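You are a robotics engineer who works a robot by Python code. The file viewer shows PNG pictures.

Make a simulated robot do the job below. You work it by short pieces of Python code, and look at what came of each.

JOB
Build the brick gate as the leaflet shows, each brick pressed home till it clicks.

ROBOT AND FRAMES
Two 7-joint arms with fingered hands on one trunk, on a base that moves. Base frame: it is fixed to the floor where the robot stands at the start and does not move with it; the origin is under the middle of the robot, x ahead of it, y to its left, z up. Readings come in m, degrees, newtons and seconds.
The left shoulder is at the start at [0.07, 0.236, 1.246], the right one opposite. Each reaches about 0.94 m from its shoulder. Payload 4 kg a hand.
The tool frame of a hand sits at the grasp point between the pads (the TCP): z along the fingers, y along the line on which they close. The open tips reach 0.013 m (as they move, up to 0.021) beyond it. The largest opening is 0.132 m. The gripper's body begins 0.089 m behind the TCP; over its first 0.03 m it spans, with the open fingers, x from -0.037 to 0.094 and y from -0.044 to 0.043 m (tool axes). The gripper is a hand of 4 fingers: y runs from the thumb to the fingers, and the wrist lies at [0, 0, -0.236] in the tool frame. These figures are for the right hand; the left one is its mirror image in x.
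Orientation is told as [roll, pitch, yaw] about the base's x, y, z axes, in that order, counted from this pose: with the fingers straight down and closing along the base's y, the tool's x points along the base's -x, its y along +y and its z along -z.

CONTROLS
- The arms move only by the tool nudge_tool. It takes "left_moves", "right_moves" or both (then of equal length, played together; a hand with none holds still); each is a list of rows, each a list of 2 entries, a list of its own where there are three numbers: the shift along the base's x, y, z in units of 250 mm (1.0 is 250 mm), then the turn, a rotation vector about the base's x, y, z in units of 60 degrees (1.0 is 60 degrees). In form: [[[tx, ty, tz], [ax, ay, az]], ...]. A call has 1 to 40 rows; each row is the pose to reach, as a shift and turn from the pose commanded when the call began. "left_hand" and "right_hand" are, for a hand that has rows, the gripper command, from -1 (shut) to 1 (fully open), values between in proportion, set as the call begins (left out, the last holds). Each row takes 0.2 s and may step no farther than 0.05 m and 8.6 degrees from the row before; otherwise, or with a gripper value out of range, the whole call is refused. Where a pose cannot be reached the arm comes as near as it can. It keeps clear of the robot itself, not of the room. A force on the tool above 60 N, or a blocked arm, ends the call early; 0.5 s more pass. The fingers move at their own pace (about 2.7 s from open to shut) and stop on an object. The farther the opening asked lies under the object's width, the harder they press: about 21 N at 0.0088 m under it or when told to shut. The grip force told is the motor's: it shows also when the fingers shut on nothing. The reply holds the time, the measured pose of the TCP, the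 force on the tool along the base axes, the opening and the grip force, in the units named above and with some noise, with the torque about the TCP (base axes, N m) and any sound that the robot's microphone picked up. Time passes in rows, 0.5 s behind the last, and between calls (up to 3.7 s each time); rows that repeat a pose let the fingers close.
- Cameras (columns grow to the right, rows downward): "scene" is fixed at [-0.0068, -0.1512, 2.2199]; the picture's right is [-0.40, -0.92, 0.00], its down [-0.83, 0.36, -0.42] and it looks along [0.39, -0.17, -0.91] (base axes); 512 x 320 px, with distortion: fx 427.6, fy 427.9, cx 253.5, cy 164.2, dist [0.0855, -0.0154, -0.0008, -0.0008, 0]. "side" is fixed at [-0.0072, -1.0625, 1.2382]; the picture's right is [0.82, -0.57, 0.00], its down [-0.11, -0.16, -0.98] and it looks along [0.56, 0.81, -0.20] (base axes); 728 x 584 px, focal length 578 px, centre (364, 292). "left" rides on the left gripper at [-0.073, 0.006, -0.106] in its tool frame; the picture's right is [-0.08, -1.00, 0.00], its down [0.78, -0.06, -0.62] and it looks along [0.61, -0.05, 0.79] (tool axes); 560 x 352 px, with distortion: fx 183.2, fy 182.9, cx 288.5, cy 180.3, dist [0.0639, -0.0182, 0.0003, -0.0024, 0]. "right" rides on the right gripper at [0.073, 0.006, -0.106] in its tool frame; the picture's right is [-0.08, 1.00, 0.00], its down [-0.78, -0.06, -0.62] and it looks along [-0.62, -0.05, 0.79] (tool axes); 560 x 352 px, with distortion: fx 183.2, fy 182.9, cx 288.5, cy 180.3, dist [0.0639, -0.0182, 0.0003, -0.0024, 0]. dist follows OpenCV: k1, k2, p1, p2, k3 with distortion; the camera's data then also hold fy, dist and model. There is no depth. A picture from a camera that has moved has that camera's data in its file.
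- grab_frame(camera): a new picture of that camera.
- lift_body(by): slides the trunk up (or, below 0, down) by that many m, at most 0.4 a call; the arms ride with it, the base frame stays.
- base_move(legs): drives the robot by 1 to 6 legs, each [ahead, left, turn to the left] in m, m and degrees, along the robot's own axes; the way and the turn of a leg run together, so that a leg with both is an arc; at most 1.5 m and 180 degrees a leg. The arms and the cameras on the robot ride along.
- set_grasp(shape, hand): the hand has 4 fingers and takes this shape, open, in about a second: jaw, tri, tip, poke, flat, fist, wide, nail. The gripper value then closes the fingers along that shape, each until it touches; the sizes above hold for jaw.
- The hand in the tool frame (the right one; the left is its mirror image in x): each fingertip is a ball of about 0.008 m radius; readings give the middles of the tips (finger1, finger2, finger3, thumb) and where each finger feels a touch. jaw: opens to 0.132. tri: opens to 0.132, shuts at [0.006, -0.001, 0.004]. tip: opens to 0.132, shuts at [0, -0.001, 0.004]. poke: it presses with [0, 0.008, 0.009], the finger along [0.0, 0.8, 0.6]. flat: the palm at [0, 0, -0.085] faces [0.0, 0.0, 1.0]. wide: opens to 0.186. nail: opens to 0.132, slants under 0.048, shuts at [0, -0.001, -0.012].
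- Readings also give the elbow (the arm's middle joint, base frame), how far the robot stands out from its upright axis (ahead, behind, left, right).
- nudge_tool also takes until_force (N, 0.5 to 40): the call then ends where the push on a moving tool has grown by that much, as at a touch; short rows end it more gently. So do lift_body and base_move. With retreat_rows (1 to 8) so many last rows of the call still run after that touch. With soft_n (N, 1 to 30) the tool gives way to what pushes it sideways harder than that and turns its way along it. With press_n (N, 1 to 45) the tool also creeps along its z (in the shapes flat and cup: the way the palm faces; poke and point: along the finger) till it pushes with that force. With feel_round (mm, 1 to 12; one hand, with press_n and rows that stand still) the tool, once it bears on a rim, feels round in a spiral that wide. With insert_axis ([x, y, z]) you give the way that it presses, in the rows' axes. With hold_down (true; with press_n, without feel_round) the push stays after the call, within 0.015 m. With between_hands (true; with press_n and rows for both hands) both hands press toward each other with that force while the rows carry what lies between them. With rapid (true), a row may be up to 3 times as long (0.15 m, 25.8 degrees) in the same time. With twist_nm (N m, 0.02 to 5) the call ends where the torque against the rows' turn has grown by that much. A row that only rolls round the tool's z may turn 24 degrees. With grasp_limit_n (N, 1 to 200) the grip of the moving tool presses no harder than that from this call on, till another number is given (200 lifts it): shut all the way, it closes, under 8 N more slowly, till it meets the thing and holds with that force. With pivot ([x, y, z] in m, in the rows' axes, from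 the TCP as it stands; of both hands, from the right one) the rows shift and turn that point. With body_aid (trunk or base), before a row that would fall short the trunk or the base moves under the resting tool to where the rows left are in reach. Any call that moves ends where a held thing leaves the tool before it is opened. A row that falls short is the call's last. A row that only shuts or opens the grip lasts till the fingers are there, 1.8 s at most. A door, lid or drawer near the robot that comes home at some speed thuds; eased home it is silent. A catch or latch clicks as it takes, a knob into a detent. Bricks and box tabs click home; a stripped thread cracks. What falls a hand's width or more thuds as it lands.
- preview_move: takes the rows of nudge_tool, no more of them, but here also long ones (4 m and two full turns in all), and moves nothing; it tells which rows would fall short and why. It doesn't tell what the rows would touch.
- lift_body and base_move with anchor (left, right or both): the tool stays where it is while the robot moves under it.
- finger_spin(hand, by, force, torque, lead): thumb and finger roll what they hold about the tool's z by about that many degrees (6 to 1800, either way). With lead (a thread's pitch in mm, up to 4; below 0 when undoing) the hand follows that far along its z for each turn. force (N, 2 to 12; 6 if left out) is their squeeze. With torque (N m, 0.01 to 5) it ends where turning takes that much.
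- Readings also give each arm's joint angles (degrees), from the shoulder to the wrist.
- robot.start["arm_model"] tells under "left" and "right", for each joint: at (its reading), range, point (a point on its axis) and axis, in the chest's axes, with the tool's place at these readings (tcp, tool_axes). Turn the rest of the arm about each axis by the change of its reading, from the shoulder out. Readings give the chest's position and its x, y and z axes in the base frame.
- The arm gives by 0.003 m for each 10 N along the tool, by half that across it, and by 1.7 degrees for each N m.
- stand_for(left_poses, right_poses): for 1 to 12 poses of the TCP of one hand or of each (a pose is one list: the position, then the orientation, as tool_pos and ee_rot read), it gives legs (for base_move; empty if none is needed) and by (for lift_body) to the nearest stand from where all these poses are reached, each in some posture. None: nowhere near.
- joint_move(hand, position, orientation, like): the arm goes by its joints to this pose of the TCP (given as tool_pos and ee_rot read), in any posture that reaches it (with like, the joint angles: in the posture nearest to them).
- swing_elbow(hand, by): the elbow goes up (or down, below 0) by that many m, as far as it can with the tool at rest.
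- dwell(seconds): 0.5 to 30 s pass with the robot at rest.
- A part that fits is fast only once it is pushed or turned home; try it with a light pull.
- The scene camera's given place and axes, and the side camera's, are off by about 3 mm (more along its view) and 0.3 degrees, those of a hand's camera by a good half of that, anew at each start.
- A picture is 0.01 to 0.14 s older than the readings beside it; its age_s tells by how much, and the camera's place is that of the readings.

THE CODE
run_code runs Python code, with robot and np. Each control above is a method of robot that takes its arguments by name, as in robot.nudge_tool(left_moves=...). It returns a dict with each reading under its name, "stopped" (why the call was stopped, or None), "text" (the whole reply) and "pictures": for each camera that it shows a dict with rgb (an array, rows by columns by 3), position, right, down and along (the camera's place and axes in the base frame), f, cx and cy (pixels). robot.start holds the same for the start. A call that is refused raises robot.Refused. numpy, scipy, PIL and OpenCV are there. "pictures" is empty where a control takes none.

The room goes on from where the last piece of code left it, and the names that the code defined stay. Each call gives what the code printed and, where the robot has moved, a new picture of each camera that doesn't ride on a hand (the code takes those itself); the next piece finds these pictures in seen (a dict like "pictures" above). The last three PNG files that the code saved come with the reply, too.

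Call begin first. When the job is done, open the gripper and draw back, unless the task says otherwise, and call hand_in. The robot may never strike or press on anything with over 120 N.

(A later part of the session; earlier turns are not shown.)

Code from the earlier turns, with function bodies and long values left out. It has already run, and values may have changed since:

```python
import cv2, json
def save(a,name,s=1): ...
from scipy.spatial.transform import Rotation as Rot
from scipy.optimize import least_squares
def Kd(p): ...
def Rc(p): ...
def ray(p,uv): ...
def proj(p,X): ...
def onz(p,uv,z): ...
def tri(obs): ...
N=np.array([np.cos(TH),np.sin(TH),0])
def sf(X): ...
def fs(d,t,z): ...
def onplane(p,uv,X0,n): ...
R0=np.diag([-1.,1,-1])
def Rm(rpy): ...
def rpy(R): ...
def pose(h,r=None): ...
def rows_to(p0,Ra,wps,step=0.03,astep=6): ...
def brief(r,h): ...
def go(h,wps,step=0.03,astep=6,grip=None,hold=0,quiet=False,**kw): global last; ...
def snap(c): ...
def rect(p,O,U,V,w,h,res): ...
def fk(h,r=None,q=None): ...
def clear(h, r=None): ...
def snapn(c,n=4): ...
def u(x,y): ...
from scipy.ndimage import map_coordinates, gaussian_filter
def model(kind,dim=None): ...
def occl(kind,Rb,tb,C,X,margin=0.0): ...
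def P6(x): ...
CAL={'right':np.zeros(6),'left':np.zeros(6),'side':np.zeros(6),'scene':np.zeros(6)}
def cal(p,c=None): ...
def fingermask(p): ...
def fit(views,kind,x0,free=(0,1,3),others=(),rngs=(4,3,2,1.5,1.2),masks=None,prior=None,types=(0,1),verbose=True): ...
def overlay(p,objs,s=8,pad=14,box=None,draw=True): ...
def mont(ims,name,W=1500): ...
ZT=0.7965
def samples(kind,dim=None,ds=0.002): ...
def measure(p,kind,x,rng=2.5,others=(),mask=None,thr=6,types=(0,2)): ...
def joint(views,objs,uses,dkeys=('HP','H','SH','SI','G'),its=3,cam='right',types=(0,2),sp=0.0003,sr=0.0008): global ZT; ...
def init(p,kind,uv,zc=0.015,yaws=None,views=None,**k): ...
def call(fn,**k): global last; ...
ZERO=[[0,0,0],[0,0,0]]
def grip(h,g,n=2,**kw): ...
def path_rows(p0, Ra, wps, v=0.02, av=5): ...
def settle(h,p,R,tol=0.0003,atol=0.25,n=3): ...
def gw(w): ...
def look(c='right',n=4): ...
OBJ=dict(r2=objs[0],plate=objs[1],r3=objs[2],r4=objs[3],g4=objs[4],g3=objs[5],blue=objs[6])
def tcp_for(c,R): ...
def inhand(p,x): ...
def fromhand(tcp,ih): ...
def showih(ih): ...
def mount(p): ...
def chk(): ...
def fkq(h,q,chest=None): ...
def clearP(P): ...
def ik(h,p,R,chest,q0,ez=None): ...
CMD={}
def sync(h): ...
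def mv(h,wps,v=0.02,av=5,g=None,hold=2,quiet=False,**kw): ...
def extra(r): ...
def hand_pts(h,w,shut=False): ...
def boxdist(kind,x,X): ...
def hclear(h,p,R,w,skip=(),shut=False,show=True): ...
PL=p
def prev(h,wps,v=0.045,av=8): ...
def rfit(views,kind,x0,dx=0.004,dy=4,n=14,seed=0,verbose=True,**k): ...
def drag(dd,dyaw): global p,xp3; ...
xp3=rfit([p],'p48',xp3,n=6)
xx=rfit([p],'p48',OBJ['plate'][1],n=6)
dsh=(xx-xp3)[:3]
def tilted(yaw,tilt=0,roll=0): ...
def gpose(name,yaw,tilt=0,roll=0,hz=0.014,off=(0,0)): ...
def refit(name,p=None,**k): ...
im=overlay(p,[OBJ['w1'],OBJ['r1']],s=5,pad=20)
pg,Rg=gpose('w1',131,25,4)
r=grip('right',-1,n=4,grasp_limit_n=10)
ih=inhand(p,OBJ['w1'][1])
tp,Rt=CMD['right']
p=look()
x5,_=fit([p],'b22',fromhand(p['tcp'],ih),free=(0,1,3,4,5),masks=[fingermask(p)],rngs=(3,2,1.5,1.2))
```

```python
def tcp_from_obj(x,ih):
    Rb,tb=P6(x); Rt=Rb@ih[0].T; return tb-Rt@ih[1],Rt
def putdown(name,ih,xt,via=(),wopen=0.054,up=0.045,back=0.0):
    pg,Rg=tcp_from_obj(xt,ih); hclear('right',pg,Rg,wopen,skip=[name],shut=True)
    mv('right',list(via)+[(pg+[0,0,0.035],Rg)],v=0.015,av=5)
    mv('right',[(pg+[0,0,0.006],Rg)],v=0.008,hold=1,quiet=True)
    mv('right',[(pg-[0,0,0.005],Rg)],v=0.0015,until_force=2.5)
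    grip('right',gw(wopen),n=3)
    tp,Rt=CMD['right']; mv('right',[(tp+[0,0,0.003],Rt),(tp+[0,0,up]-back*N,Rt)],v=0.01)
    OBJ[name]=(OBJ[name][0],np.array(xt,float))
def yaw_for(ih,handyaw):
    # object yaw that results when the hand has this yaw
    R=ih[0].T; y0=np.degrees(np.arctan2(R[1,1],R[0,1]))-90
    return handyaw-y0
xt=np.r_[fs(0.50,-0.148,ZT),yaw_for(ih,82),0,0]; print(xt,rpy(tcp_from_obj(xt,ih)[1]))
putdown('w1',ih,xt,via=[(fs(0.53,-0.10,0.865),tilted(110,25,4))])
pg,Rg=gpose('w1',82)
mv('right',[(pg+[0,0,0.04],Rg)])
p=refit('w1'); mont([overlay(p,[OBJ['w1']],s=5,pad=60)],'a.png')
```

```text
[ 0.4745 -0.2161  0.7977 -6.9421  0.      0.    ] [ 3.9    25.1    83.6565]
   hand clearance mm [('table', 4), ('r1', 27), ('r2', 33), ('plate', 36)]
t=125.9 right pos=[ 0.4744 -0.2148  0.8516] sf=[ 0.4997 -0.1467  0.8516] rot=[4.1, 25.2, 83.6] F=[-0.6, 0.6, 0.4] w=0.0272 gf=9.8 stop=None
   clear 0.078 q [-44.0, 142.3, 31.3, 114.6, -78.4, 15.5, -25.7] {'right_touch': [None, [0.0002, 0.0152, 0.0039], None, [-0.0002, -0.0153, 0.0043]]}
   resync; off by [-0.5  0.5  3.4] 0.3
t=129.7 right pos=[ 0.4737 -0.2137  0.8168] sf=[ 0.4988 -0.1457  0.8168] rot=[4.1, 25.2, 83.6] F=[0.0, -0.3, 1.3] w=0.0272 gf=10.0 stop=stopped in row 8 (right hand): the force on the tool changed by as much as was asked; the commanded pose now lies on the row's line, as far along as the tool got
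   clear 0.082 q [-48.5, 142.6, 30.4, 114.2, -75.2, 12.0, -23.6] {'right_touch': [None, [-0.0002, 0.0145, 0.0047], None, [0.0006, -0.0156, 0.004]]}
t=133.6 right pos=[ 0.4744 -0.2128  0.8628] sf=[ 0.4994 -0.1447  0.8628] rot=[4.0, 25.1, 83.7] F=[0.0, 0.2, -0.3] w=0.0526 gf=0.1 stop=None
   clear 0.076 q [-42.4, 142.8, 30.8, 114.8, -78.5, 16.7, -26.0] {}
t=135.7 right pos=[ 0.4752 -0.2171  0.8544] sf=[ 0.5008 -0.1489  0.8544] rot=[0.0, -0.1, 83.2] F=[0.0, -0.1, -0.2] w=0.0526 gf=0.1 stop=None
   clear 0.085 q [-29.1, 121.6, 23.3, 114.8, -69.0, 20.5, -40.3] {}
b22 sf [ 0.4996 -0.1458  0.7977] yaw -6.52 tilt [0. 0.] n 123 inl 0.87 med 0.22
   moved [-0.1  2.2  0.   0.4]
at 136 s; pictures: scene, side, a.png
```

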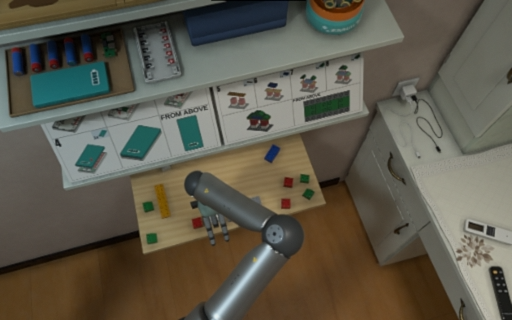

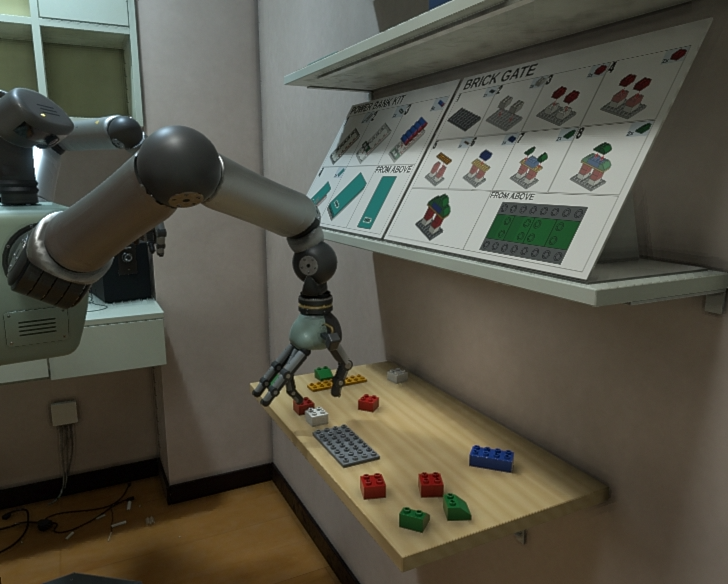

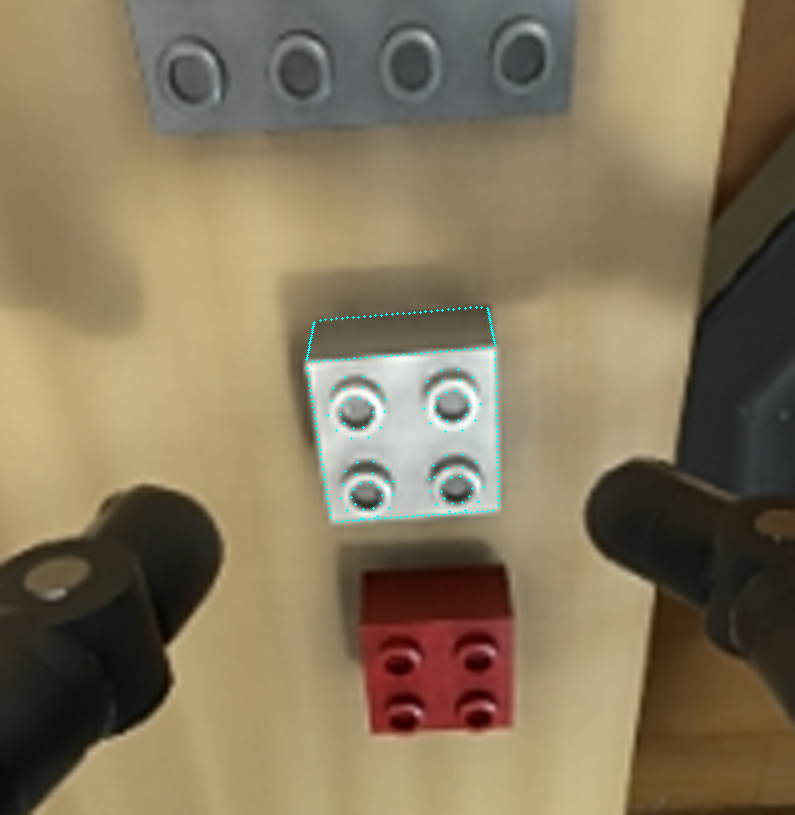

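```python
pg,Rg=gpose('w1',82,hz=0.015)
mv('right',[(pg+[0,0,0.002],Rg)],v=0.007,g=gw(0.046),quiet=True)
r=mv('right',[(pg-[0,0,0.010],Rg)],v=0.001,until_force=2.5)
tp,Rt=CMD['right']; r=mv('right',[(tp-[0,0,0.001],Rt)],v=0.001,hold=3); print(r['right_mean force'],r['right_fingertips'],'tcp above table',r['right_tool_pos'][2]-ZT)
p=look(); print('cam above table',p['position'][2]-ZT)
mv('right',[(pg,Rg)],v=0.002); p=refit('w1',n=4,dx=0.002); showih(inhand(p,OBJ['w1'][1])); print('cam above table',p['position'][2]-ZT)
```

```text
resync; off by [1.2 0.4 7.1] 0.0
t=140.1 right pos=[ 0.4747 -0.2132  0.8141] sf=[ 0.4998 -0.1451  0.8141] rot=[0.0, 0.0, 83.5] F=[0.7, -0.4, 1.8] w=0.0453 gf=0.1 stop=stopped in row 9 (right hand): the force on the tool changed by as much as was asked; the commanded pose now lies on the row's line, as far along as the tool got
   clear 0.095 q [-34.7, 121.5, 22.5, 115.1, -64.3, 16.2, -39.3] {'right_touch': [None, [0.0, 0.03, 0.0146], None, None]}
t=141.7 right pos=[ 0.4746 -0.2131  0.8138] sf=[ 0.4996 -0.145   0.8138] rot=[0.0, 0.0, 83.5] F=[-0.1, -0.2, 2.6] w=0.0463 gf=0.0 stop=None
   clear 0.095 q [-34.7, 121.5, 22.5, 115.1, -64.2, 16.2, -39.3] {'right_touch': [None, [-0.0001, 0.0306, 0.0148], None, None]}
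[-0.12, -0.26, 2.62] [[0.0233, 0.1033, -0.012], [0.0001, 0.0316, 0.0052], [-0.0227, 0.1035, -0.0122], [0.0002, -0.0325, 0.0037]] tcp above table 0.01605303109263745
cam above table 0.12231350424177734
t=143.1 right pos=[ 0.4716 -0.2141  0.8173] sf=[ 0.4968 -0.1464  0.8173] rot=[0.0, -0.1, 83.5] F=[0.6, 0.0, 0.5] w=0.045 gf=0.0 stop=None
   clear 0.095 q [-34.0, 121.3, 22.3, 115.3, -64.6, 16.3, -39.4] {}
b22 sf [ 0.4986 -0.1464  0.7977] yaw -6.66 tilt [0. 0.] n 117 inl 0.96 med 0.14
   moved [-1.1 -0.4  0.  -0.1]
  in hand mm [ 0.06 -1.76 19.55] euler [ 0.1  -0.   90.16]
cam above table 0.12411408948449898
at 143 s; pictures: scene, side
```

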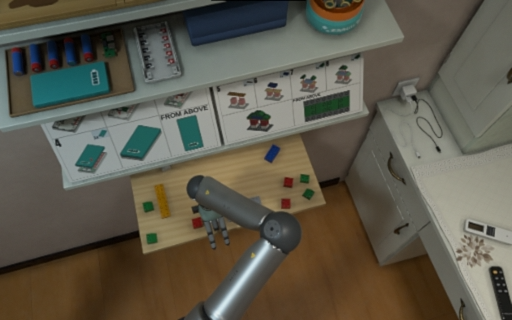

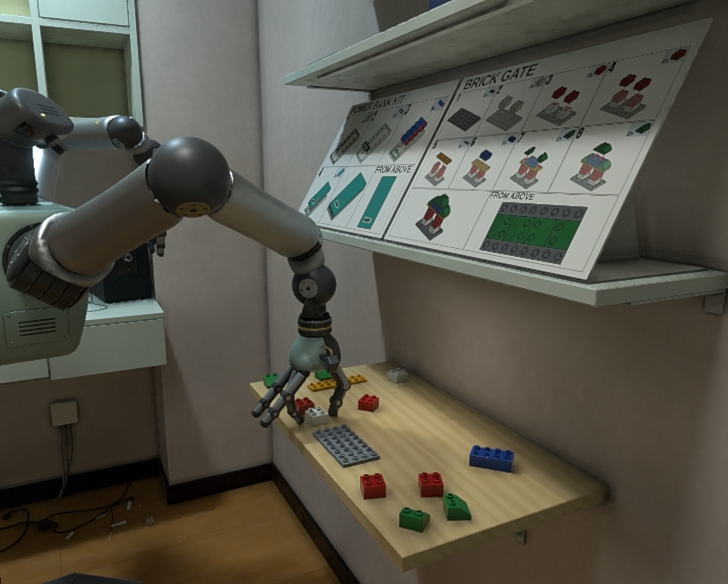

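```python
MR=np.array([[-0.0772,0.997,-0.002],[-0.785,-0.0613,-0.6165],[-0.6147,-0.0467,0.7874]])
_m=[mount(q) for q in [p,PL]]; print(_m)
MOUNT_T=np.array([0.0737,0.0062,-0.1067]); MOUNT_R=Rot.from_euler('xyz',[-38.19,0.13,94.49],degrees=True).as_matrix()
def cam2tcp(p):
    Rt=Rc(p).T@MOUNT_R.T; return p['position']-Rt@MOUNT_T,Rt
def look(c='right',n=4):
    p=cal(snapn(c,n))
    if c=='right': p['tcp']=cam2tcp(p); p['read']=pose(c)
    return p
tp,Rt=CMD['right']; mv('right',[(tp+[0,0,0.0023],Rt)],v=0.002,quiet=True)
p=refit('w1',n=3,dx=0.002); ih=inhand(p,OBJ['w1'][1]); showih(ih); print(p['tcp'][0]-p['read'][0])
tp,Rt=CMD['right']; d=Rt@np.array([ih[1][0]-0.0002,ih[1][1]+0.0005,0]); mv('right',[(tp+d,Rt)],v=0.002,quiet=True)
r=grip('right',-1,n=4,grasp_limit_n=200); brief(r,'right'); print(r.get('right_touch'))
p=refit('w1',n=3,dx=0.002); ih=inhand(p,OBJ['w1'][1]); showih(ih)
HB=0.0192;HPL=0.0064
def slot(i,lev,yaw=0):
    # pose of a part relative to the plate: i = offset along the plate in mm, lev = height of its underside
    return np.array([i*1e-3,0,lev,yaw])
def world(xp,rel):
    Rb,tb=P6(xp); return np.r_[tb+Rb@rel[:3],xp[3]+rel[3],xp[4],xp[5]]
BUILT=[('p48',slot(0,0))]
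xp=OBJ['plate'][1]; rel=slot(32,HPL,-90); xt=world(xp,rel); pg,Rg=tcp_from_obj(xt,ih); print(rpy(Rg))
tp,Rt=CMD['right']; mv('right',[(tp+[0,0,0.035],Rt),(pg+[0,0,0.03],Rg)],v=0.012)
mv('right',[(pg+[0,0,0.012],Rg)],v=0.006)
p=look(); ps=look('side'); xh=fromhand(p['tcp'],ih)
mont([overlay(p,[('p48',xp),('b22',xh)],s=5,pad=25),overlay(ps,[('p48',xp),('b22',xh)],s=8,pad=20)],'a.png')
```

```text
[(array([ 0.073 ,  0.0048, -0.1047]), array([[-0.0776, -0.7841, -0.6158],
       [ 0.997 , -0.0621, -0.0465],
       [-0.0018, -0.6175,  0.7865]])), (array([ 0.0729,  0.0063, -0.1059]), array([[-0.0769, -0.7825, -0.6179],
       [ 0.997 , -0.0623, -0.0452],
       [-0.0031, -0.6195,  0.785 ]]))]
b22 sf [ 0.4992 -0.1457  0.7977] yaw -6.57 tilt [0. 0.] n 113 inl 0.91 med 0.15
   moved [0.7 0.5 0.  0.1]
  in hand mm [ 0.06 -0.56 20.61] euler [ 0.07  0.03 90.08]
[-0.0003  0.0009 -0.0017]
t=147.4 right pos=[ 0.4738 -0.2146  0.82  ] sf=[ 0.4991 -0.1466  0.82  ] rot=[0.0, -0.1, 83.5] F=[0.6, -0.7, -0.8] w=0.0276 gf=20.7 stop=None
[None, [0.0003, 0.0153, 0.005], None, [0.0001, -0.0168, 0.0032]]
b22 sf [ 0.499  -0.1452  0.7977] yaw -6.63 tilt [0. 0.] n 110 inl 0.67 med 0.29
   moved [-0.2  0.6  0.  -0.1]
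  in hand mm [-0.49 -0.33 20.61] euler [ 0.07  0.03 90.14]
[-0.0314 -0.0748 81.838 ]
t=150.4 right pos=[ 0.4653 -0.2927  0.854 ] sf=[ 0.5015 -0.2251  0.854 ] rot=[-0.3, 0.2, 82.0] F=[-0.3, 0.4, 0.0] w=0.0276 gf=20.9 stop=None
   clear 0.085 q [-20.6, 118.7, 10.5, 107.9, -69.4, 21.1, -52.4] {'right_touch': [None, [0.0003, 0.0147, 0.0049], None, [0.0, -0.0165, 0.0027]]}
t=151.9 right pos=[ 0.4653 -0.2936  0.8364] sf=[ 0.5016 -0.226   0.8364] rot=[-0.1, -0.3, 82.0] F=[0.5, -0.9, 0.0] w=0.0276 gf=21.4 stop=None
   clear 0.089 q [-22.5, 117.7, 10.2, 107.9, -67.5, 19.7, -52.1] {'right_touch': [None, [-0.0002, 0.0151, 0.0046], None, [-0.0003, -0.0173, 0.003]]}
at 152 s; pictures: scene, side, a.png
```

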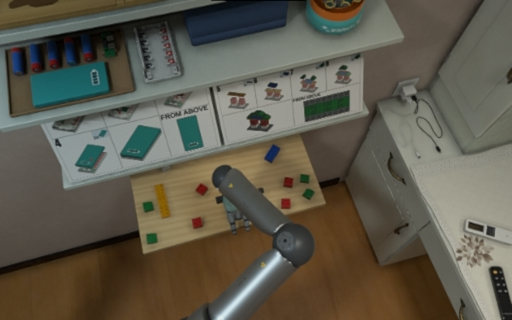

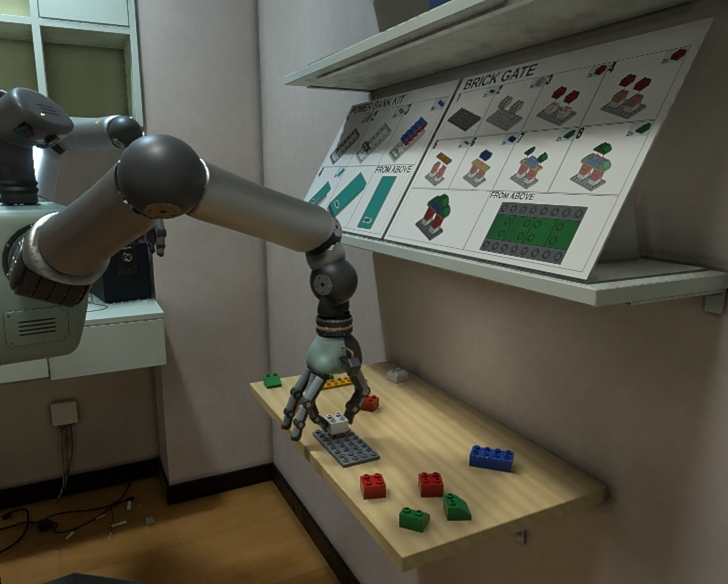

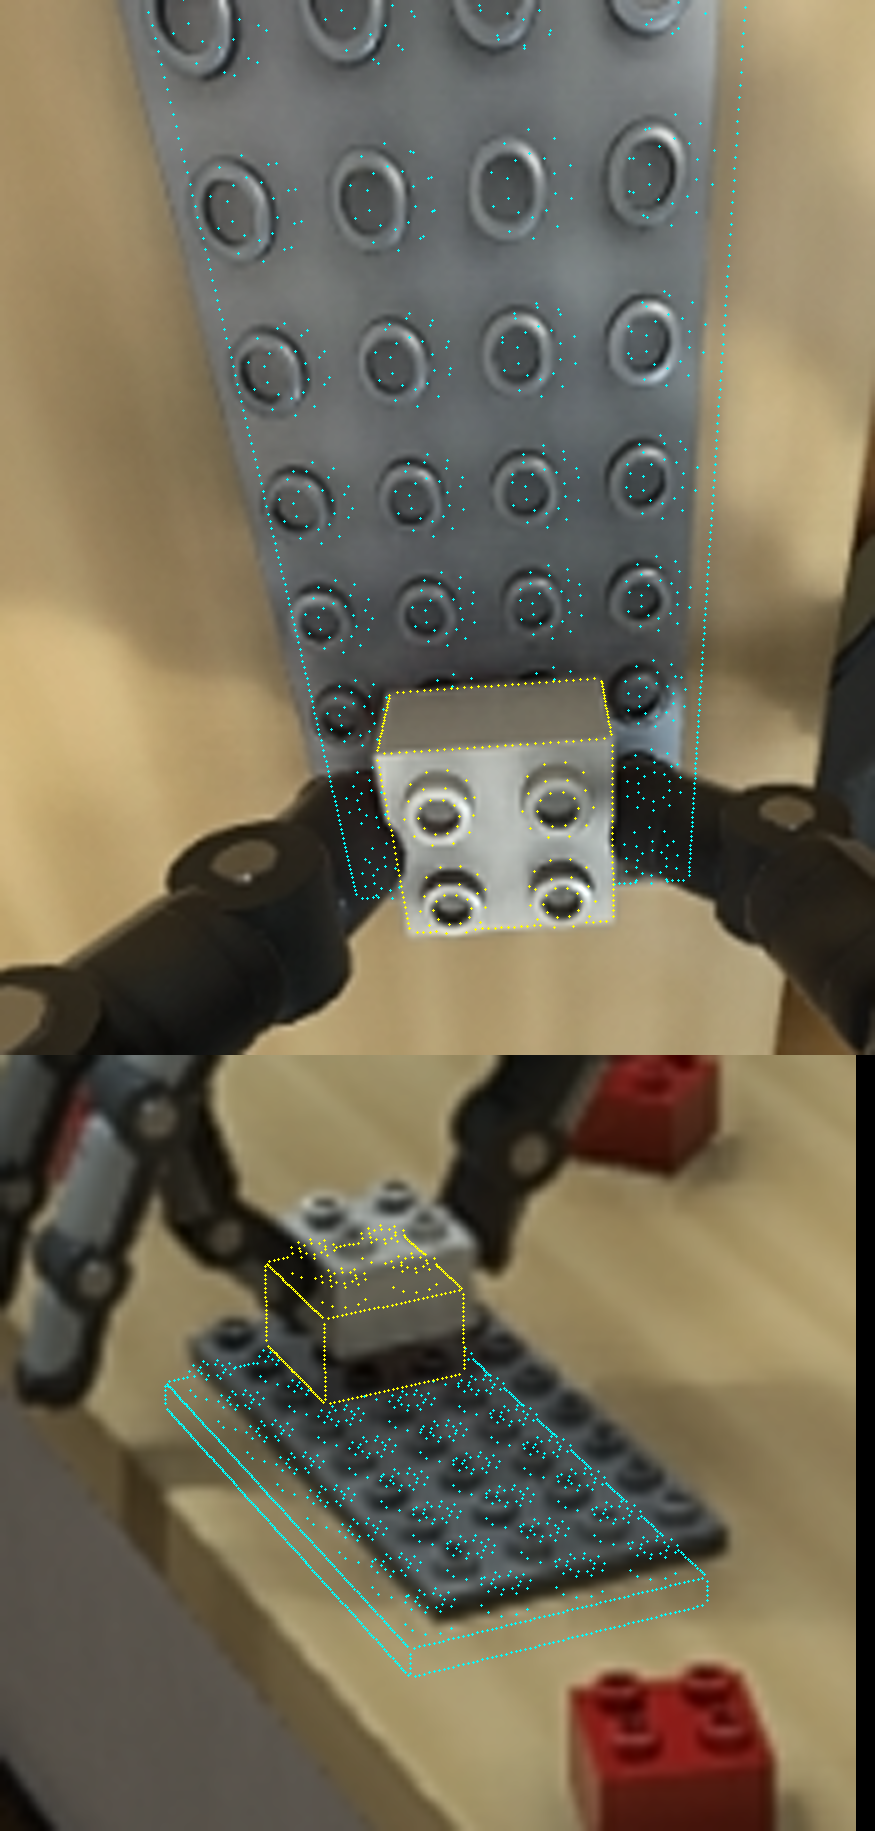

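```python
def camfit(p,parts,c0=None,others=(),mask=None,rngs=(4,3,2,1.5,1.2),prior=(0.002,)*3+(0.003,)*3,types=(0,2),verbose=True):
    c=np.zeros(6) if c0 is None else np.array(c0,float); Xs=[samples(k)[0]@P6(x)[0].T+P6(x)[1] for k,x in parts]
    for rg in rngs:
        q=cal(p,c); q['_f']=p.setdefault('_f',gaussian_filter(p['rgb'].astype(float),(0.5,0.5,0)))
        ms=[measure(q,k,x,rg,[o for j,o in enumerate(parts) if j!=i]+list(others),mask,types=types) for i,(k,x) in enumerate(parts)]
        X=np.concatenate([Xw[m[0]] for Xw,m in zip(Xs,ms)]); uv,nr,w=[np.concatenate([m[k] for m in ms]) for k in (1,2,3)]
        fsx=max(0.25,rg/6)
        def res(v):
            e=((proj(cal(p,v*1e-3),X)-uv)*nr).sum(1)*w
            return np.r_[np.sign(e)*fsx*np.sqrt(np.log1p((e/fsx)**2)),v*1e-3/np.array(prior)*0.8]
        c=least_squares(res,c*1e3).x*1e-3
    e=((proj(cal(p,c),X)-uv)*nr).sum(1)*w; n=(np.abs(e)<0.4).sum()
    if verbose: print('  camfit',p['cam'],(c*1e3).round(2),'n',len(e),'inl',round(n/len(e),2),'med',np.median(np.abs(e)).round(2))
    return c,n
xp=rfit([p],'p48',xp,others=[('b22',xh)],n=8); OBJ['plate']=('p48',xp)
for k in ['r3','r4','g3','g4','blue','r2','w2','orange','g1','g2']:
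    y=OBJ[k][1].copy()
    if k!='g2': y[:2]-=dsh[:2]
    OBJ[k]=(OBJ[k][0],y)
OBJ['r1']=('b22',np.r_[fs(0.611,-0.1315,ZT),31.7,0,0])
CAL['side']=np.zeros(6); ps0=snapn('side',6)
parts=[OBJ[k] for k in ['plate','r3','r4','g3','g4','blue','w2','g1']]
best=None
for c0 in [(0,0,0,a,b,0) for a in (-0.009,0.009) for b in (-0.004,0.004)]:
    c,n=camfit(ps0,parts,c0,others=[('b22',xh)],prior=(0.004,)*3+(0.008,)*3)
    if best is None or n>best[1]: best=(c,n)
CAL['side']=best[0]; ps=cal(ps0)
mont([overlay(ps,parts+[('b22',xh)],s=5,pad=8)],'a.png')
```

```text
p48 sf [ 0.5041 -0.2569  0.7977] yaw 81.3 tilt [0. 0.] n 216 inl 0.76 med 0.22
  camfit side [-2.99  5.31  0.55 -3.83  0.26  0.74] n 1257 inl 0.81 med 0.2
  camfit side [-2.97  5.33  0.57 -3.82  0.22  0.73] n 1256 inl 0.81 med 0.21
  camfit side [ 1.06 -2.78 -3.1   7.78 -2.99  6.41] n 469 inl 0.65 med 0.3
  camfit side [-5.79 -1.11  5.43  8.36 12.22 13.72] n 458 inl 0.64 med 0.29
at 152 s; pictures: a.png
```

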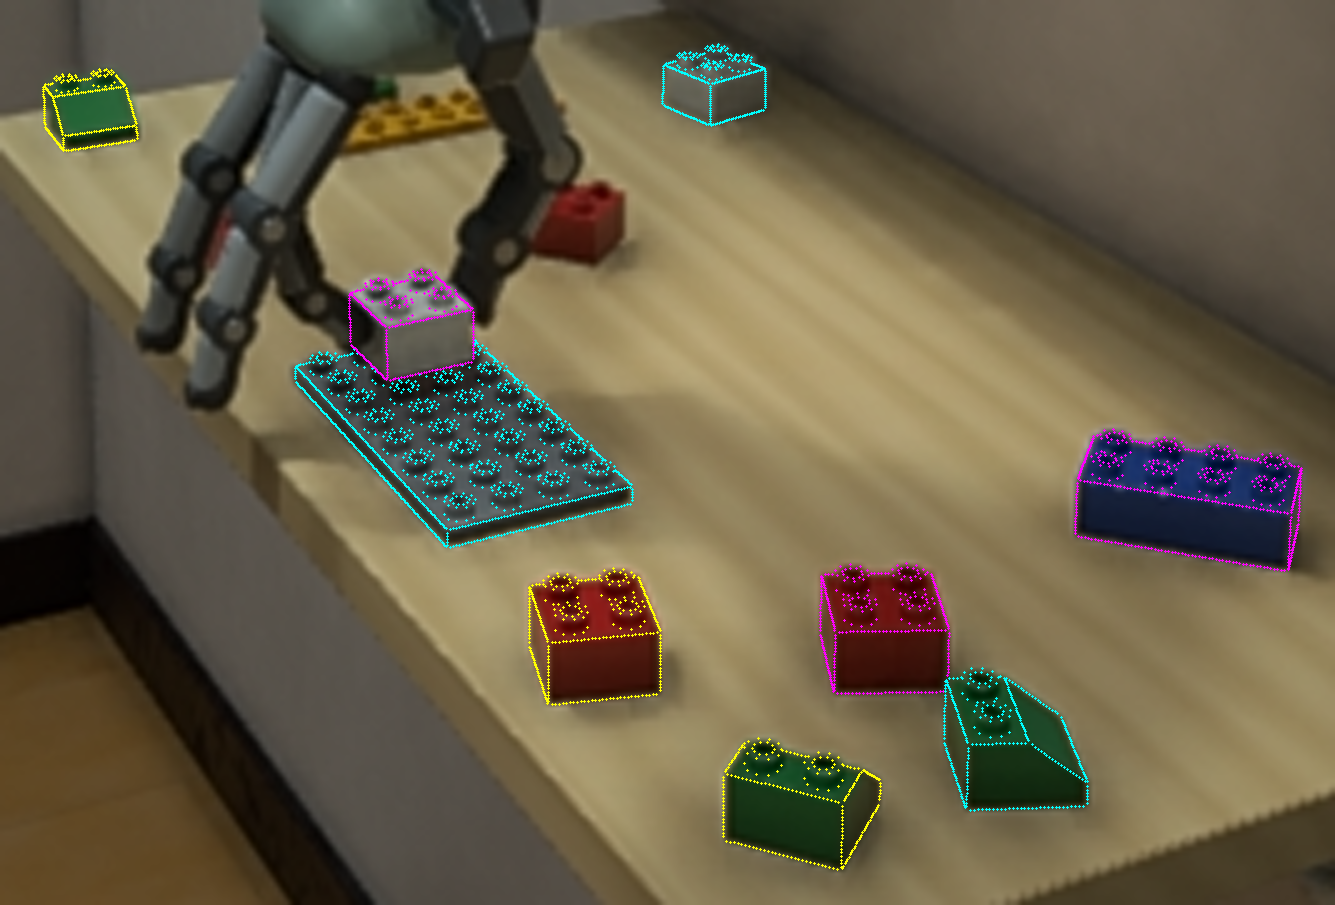

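```python
def parts_now(): return [(k,world(OBJ['plate'][1],r)) for k,r in BUILT]
def relmeas(kind,rel,ih,show='a.png',side=True,free=range(6)):
    xp=OBJ['plate'][1]; parts=parts_now(); p=look(); xh=fromhand(p['tcp'],ih); fm=fingermask(p)
    fm=cv2.dilate(cv2.morphologyEx(fm.astype(np.uint8),cv2.MORPH_OPEN,np.ones((5,5),np.uint8)),np.ones((3,3),np.uint8))>0
    c,_=camfit(p,parts,others=[(kind,xh)],mask=fm,prior=(0.0015,)*3+(0.004,)*3); q=cal(p,c); q['tcp']=cam2tcp(q); xh=fromhand(q['tcp'],ih)
    xa,_=fit([q],kind,xh,free=(0,1,3),others=parts,masks=[fm],rngs=(3,2,1.5,1.2),verbose=False)
    xt=world(xp,rel); Rp,_=P6(xp)
    def rep(n,x): print('  ',n,'off mm (along,across,up)',(Rp.T@(x[:3]-xt[:3])*1e3).round(2),'yaw',round((x[3]-xt[3]+180)%360-180,2),'tilt',(Rp.T@[x[4],x[5],0])[:2].round(2))
    rep('hand cam ',xa); ims=[]; xb=xa
    if side:
        ps=look('side',6); cs,_=camfit(ps,parts,others=[(kind,xh)],rngs=(2,1.5,1.2),prior=(0.002,0.002,0.001)+(0.0003,)*3); qs=cal(ps,cs)
        xb,_=fit([q,qs],kind,xa,free=free,others=parts,masks=[fm,None],rngs=(2,1.5,1.2,1.0),prior=[.002,.002,.002,2,1.0,1.0],verbose=False); rep('two cams ',xb)
        ims.append(overlay(qs,[(kind,xb)]+parts,s=6,pad=8))
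    ims.insert(0,overlay(q,[(kind,xb)]+parts,s=4,pad=12))
    if show: mont(ims,show)
    return xa,xb,xt,q
def correct(xb,xt,dz=None,v=0.002):
    tp,Rt=CMD['right']; dy=(xt[3]-xb[3]+180)%360-180; Q=Rot.from_euler('z',dy,degrees=True).as_matrix()
    d=xt[:3]-xb[:3]; d[2]=0 if dz is None else d[2]+dz
    return mvrel('right',d,Q,v=v)
def mvrel(h,d,Q=np.eye(3),v=0.002,av=1.5,hold=2,**kw):
    tp,Rt=CMD[h]; return mv(h,[(tp+np.array(d),Q@Rt)],v=v,av=av,hold=hold,**kw)
xa,xb,xt,q=relmeas('b22',rel,ih,show=None)
correct(xb,xt,dz=0.007)
xa,xb,xt,q=relmeas('b22',rel,ih)
```

```text
camfit right [-0.02 -0.21  0.4  -0.26 -0.11  1.08] n 252 inl 0.74 med 0.22
   hand cam  off mm (along,across,up) [-0.01  1.84 10.86] yaw 0.46 tilt [-0.22 -0.07]
  camfit side [ 0.59  0.1  -0.26  0.02  0.04  0.01] n 419 inl 0.89 med 0.18
   two cams  off mm (along,across,up) [-0.49  1.55 11.88] yaw -0.12 tilt [-1.41 -0.43]
t=153.4 right pos=[ 0.4649 -0.2917  0.8314] sf=[ 0.501  -0.2242  0.8314] rot=[0.0, -0.3, 82.0] F=[0.0, 0.5, -0.5] w=0.0276 gf=21.2 stop=None
   clear 0.089 q [-23.3, 117.7, 10.3, 107.8, -66.9, 19.3, -52.0] {'right_touch': [None, [0.0, 0.015, 0.0057], None, [0.0, -0.0176, 0.0035]]}
  camfit right [-1.13 -0.39 -0.22  0.2  -2.    1.23] n 234 inl 0.72 med 0.24
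   hand cam  off mm (along,across,up) [0.18 0.94 6.06] yaw 0.57 tilt [-0.22 -0.16]
  camfit side [ 0.58  0.08 -0.27  0.02  0.04  0.01] n 405 inl 0.89 med 0.18
   two cams  off mm (along,across,up) [-0.41  0.75  7.16] yaw 0.28 tilt [-1.17 -0.36]
at 153 s; pictures: scene, side, a.png
```

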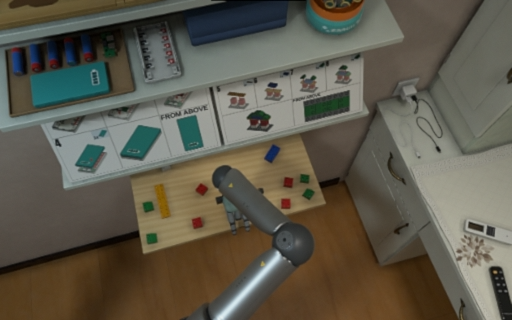

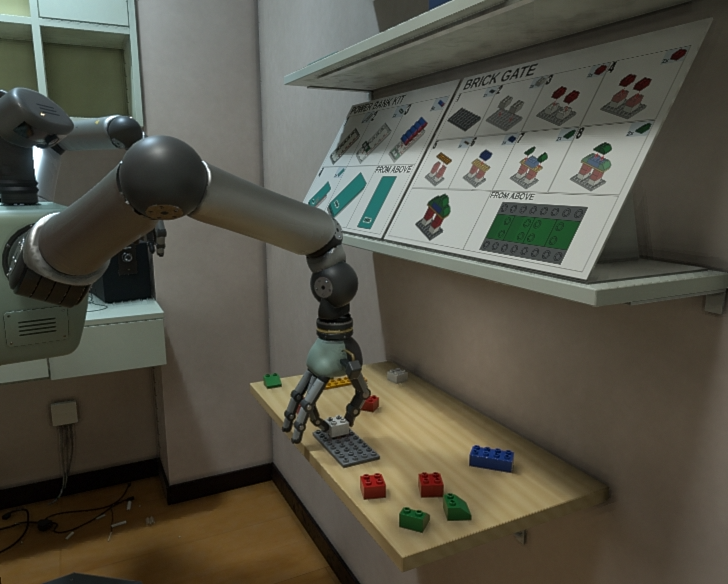

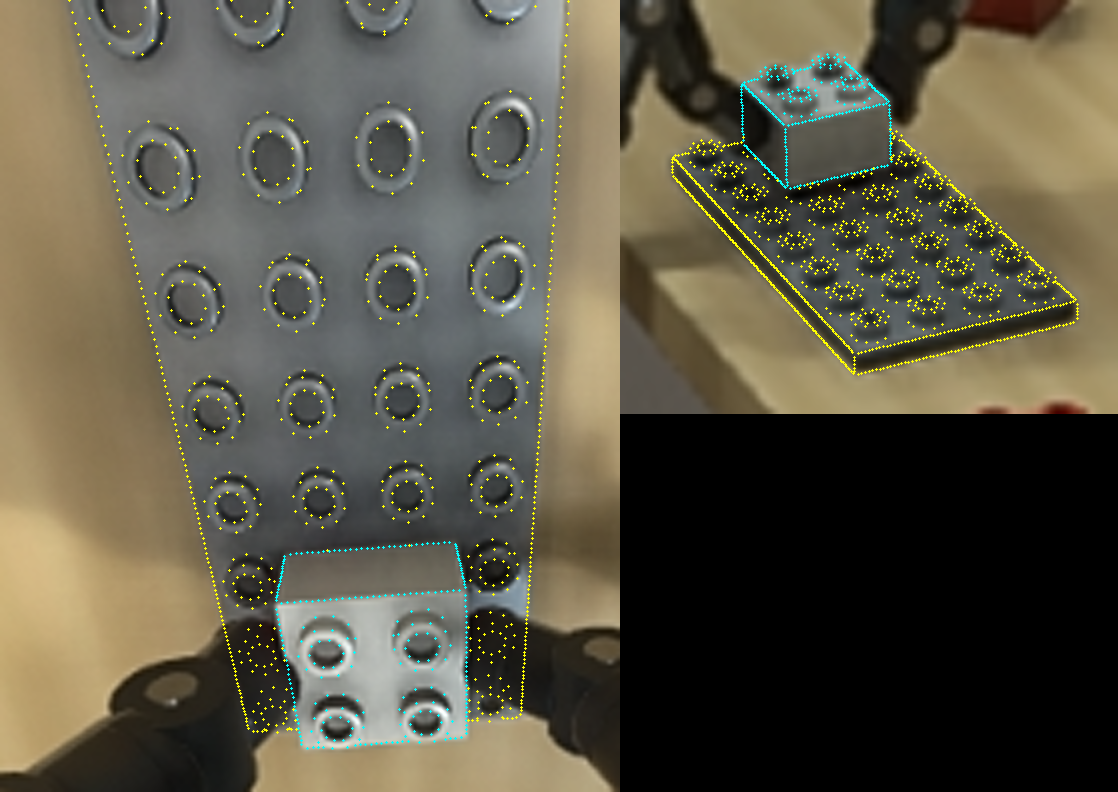

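```python
xm=(xa+xb)/2; xm[2]=xb[2]
correct(xm,xt,dz=0.006)
xa,xb,xt,q=relmeas('b22',rel,ih,show=None)
r=mvrel('right',[0,0,-0.007],v=0.0008,until_force=4)
xa,xb,xt,q=relmeas('b22',rel,ih)
```

```text
t=154.5 right pos=[ 0.4664 -0.2922  0.8301] sf=[ 0.5025 -0.2244  0.8301] rot=[-0.2, -0.3, 81.5] F=[0.3, 0.4, -0.2] w=0.0276 gf=20.8 stop=None
   clear 0.088 q [-24.0, 117.8, 10.6, 107.5, -66.7, 19.4, -51.5] {'right_touch': [None, [-0.0007, 0.0151, 0.0046], None, [0.0003, -0.0168, 0.0031]]}
  camfit right [-0.89 -0.36  0.49 -0.06 -1.46  1.28] n 217 inl 0.74 med 0.2
   hand cam  off mm (along,across,up) [ 0.65 -0.42  4.42] yaw -0.04 tilt [-0.16 -0.24]
  camfit side [ 0.57  0.07 -0.29  0.02  0.04  0.01] n 403 inl 0.89 med 0.17
   two cams  off mm (along,across,up) [ 0.04 -0.57  5.74] yaw -0.52 tilt [-1.25 -0.8 ]
   resync; off by [ 0.1 -0.9  4.2] 0.1
t=156.5 right pos=[ 0.4671 -0.2935  0.8277] sf=[ 0.5034 -0.2256  0.8277] rot=[-0.1, -0.3, 81.5] F=[-0.5, -0.2, 1.8] w=0.0277 gf=21.6 stop=stopped in row 7 (right hand): the force on the tool changed by as much as was asked; the commanded pose now lies on the row's line, as far along as the tool got
   clear 0.088 q [-24.4, 117.9, 10.6, 107.3, -66.4, 19.3, -51.5] {'right_touch': [None, [0.0, 0.0145, 0.0052], None, [0.0001, -0.0172, 0.0032]]}
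  camfit right [-1.05 -0.61  0.27  0.45 -2.01  1.55] n 226 inl 0.72 med 0.22
   hand cam  off mm (along,across,up) [ 0.42 -0.87  2.78] yaw 0.22 tilt [-0.11 -0.13]
  camfit side [ 0.55  0.08 -0.27  0.02  0.04  0.01] n 400 inl 0.9 med 0.18
   two cams  off mm (along,across,up) [-0.34 -0.98  4.17] yaw -0.58 tilt [-1.13 -0.26]
at 156 s; pictures: scene, side, a.png
```

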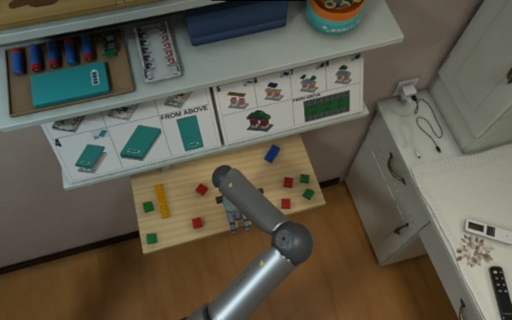

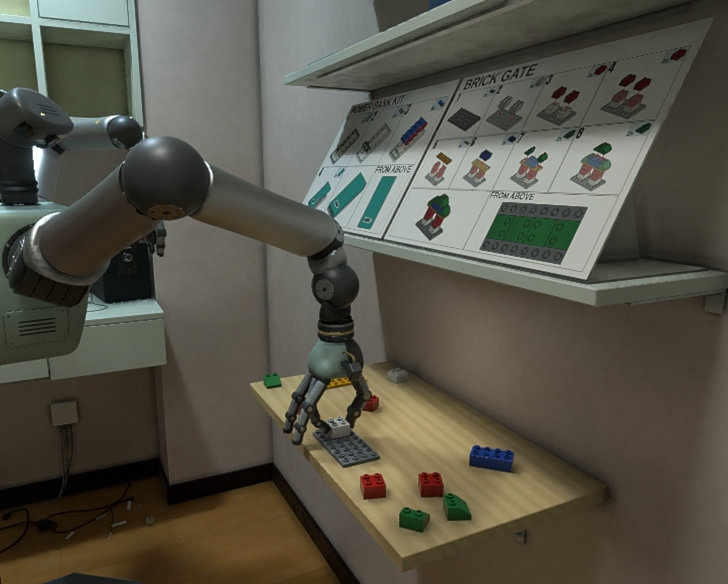

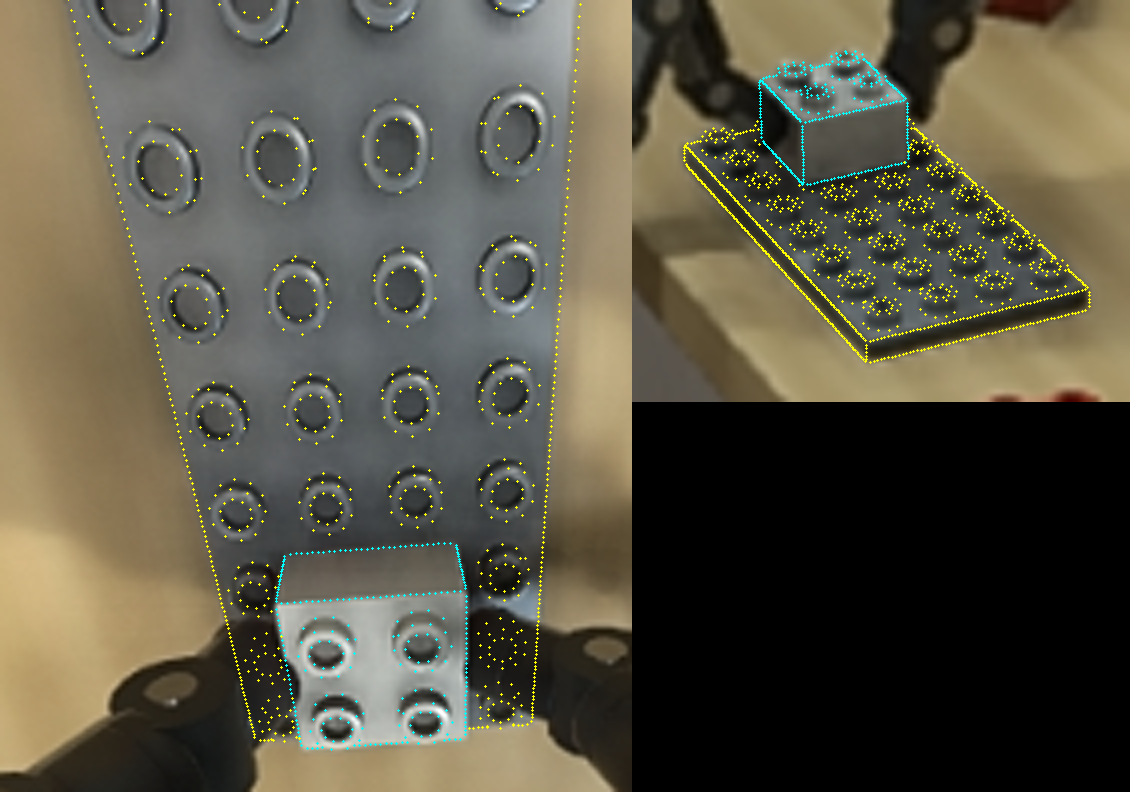

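```python
Rp,_=P6(OBJ['plate'][1])
mvrel('right',Rp@[0,0.0008,0.0003],v=0.001,hold=3)
xa,xb,xt,q=relmeas('b22',rel,ih,show=None)
def press(n,rows=6,**kw):
    r=call('nudge_tool',right_moves=[ZERO]*rows,press_n=n,**kw); sync('right'); brief(r,'right'); print('   ',r.get('right_mean force'),r['right_wrist_torque'],extra(r)); return r
r=press(16,feel_round=2); print(r['text'][-700:])
xa,xb,xt,q=relmeas('b22',rel,ih)
```

```text
t=157.7 right pos=[ 0.4669 -0.2935  0.8279] sf=[ 0.5032 -0.2257  0.8279] rot=[-0.2, -0.3, 81.5] F=[0.1, 1.1, 0.4] w=0.0277 gf=20.7 stop=None
   clear 0.089 q [-24.1, 117.7, 10.5, 107.6, -66.5, 19.2, -51.5] {'right_touch': [None, [-0.0008, 0.0151, 0.0052], None, [0.0003, -0.0167, 0.0034]]}
  camfit right [-0.45  0.3   0.48 -0.93 -1.04  1.07] n 231 inl 0.72 med 0.25
   hand cam  off mm (along,across,up) [0.71 0.05 2.27] yaw 0.16 tilt [-0.19 -0.34]
  camfit side [ 0.41 -0.06 -0.27  0.02  0.03  0.01] n 403 inl 0.91 med 0.14
   two cams  off mm (along,across,up) [-0.14  0.03  3.91] yaw -0.23 tilt [-0.87 -0.72]
t=174.5 right pos=[ 0.4665 -0.2938  0.8275] sf=[ 0.5028 -0.226   0.8275] rot=[-0.2, -0.2, 81.5] F=[0.8, -0.9, 5.4] w=0.0278 gf=20.7 stop=None
    [-0.19, -0.09, 4.86] [0.0, -0.03, -0.01] {'right_touch': [None, [-0.0003, 0.0155, 0.005], None, [0.0003, -0.0158, 0.0034]], 'the right tool went since the first touch': [-0.0002, -0.0005, -0.0009]}
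shape: tip
right_fingertips: [[0.0223, 0.0779, 0.0039], [0.0004, 0.0201, 0.0045], [-0.023, 0.077, 0.0038], [0.0005, -0.0233, 0.0031]]
right_touch: [-, [-0.0003, 0.0155, 0.005], -, [0.0003, -0.0158, 0.0034]]
right_joint angles: [-24.3, 118.1, 9.9, 107.6, -65.6, 19.1, -51.2]
right_elbow: [0.1908, -0.34, 1.2345]
right joints allow a turn about the tool's z of: [220.0, -130.0]
the right tool went since the first touch: [-0.0002, -0.0005, -0.0009]
trunk travel left (down, up): [-0.574, 0.366]
robot x, y, heading: [0.0277, 0.1994, 0.1]
stands out: [0.506, 0.288, 0.553, 0.62]
chest position: [0.032, 0.1979, 1.0937]
chest axes: [[1.0, -0.0016, -0.0022], [0.0016, 1.0, 0.0005], [0.0022, -0.0005, 1.0]]
  camfit right [-0.73  1.06  1.04 -1.81 -0.43 -0.24] n 246 inl 0.76 med 0.24
   hand cam  off mm (along,across,up) [2.12 0.14 0.14] yaw 0.93 tilt [-0.26 -0.2 ]
  camfit side [ 0.29 -0.41 -0.15  0.01  0.   -0.01] n 406 inl 0.93 med 0.1
   two cams  off mm (along,across,up) [ 0.2  -0.13  2.11] yaw -0.03 tilt [-1.47  1.39]
at 175 s; pictures: scene, side, a.png
```

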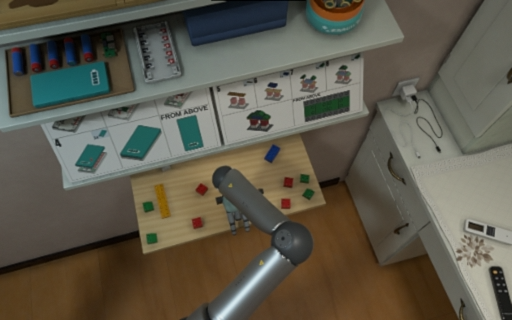

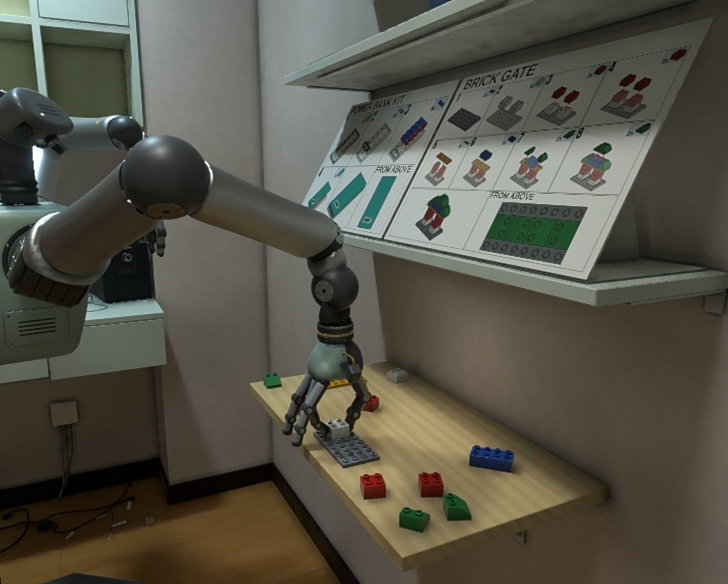

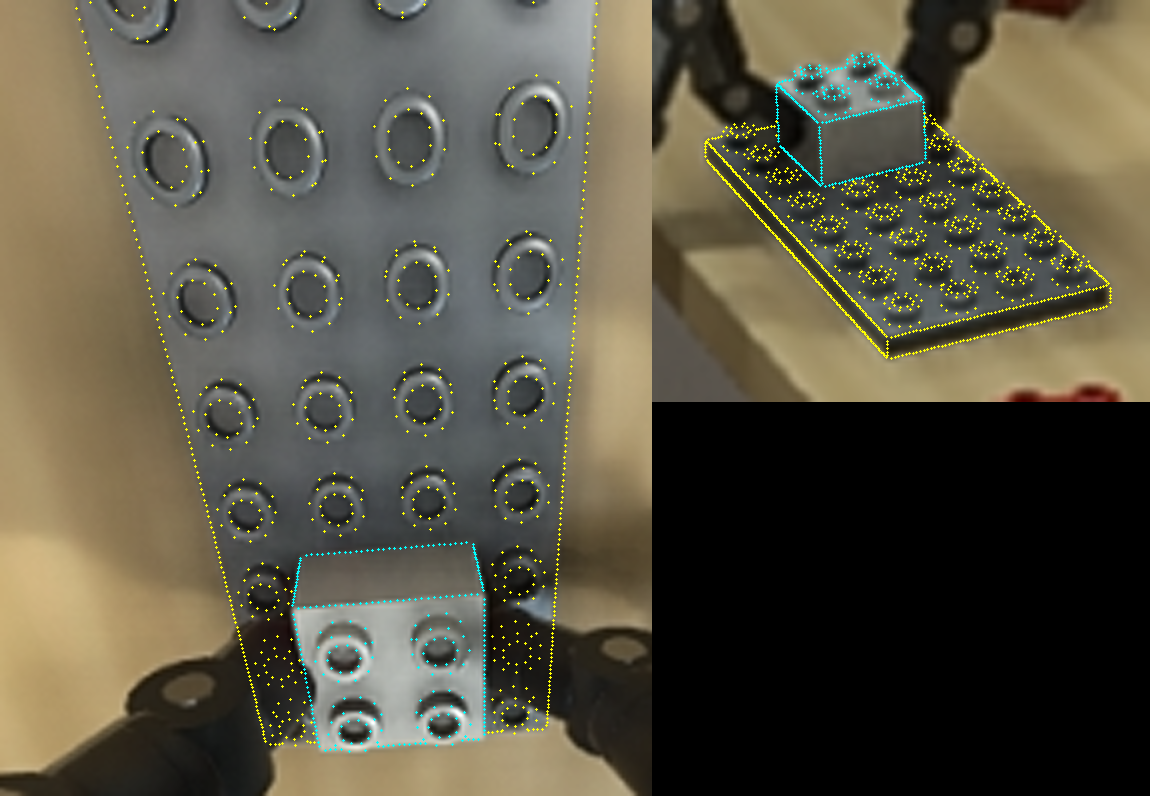

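```python
r=press(18,rows=10)
xa,xb,xt,q=relmeas('b22',rel,ih)
```

```text
t=176.7 right pos=[ 0.4664 -0.2926  0.8229] sf=[ 0.5026 -0.2248  0.8229] rot=[-0.7, -0.2, 81.5] F=[-0.8, -1.7, 17.6] w=0.029 gf=21.5 stop=None
    [-0.37, -1.81, 15.34] [-0.01, -0.09, 0.06] {'right_touch': [None, [0.0004, 0.016, 0.0038], None, [-0.0001, -0.0179, 0.0051]]}
  camfit right [-1.3   0.67  0.14 -0.96 -1.07 -0.65] n 246 inl 0.77 med 0.24
   hand cam  off mm (along,across,up) [ 2.85  0.15 -2.07] yaw 0.6 tilt [-0.69 -0.18]
  camfit side [ 0.29 -0.4  -0.17  0.01  0.   -0.01] n 402 inl 0.94 med 0.1
   two cams  off mm (along,across,up) [ 0.14 -0.04  0.93] yaw -0.11 tilt [-1.34  1.46]
at 177 s; pictures: scene, side, a.png
```

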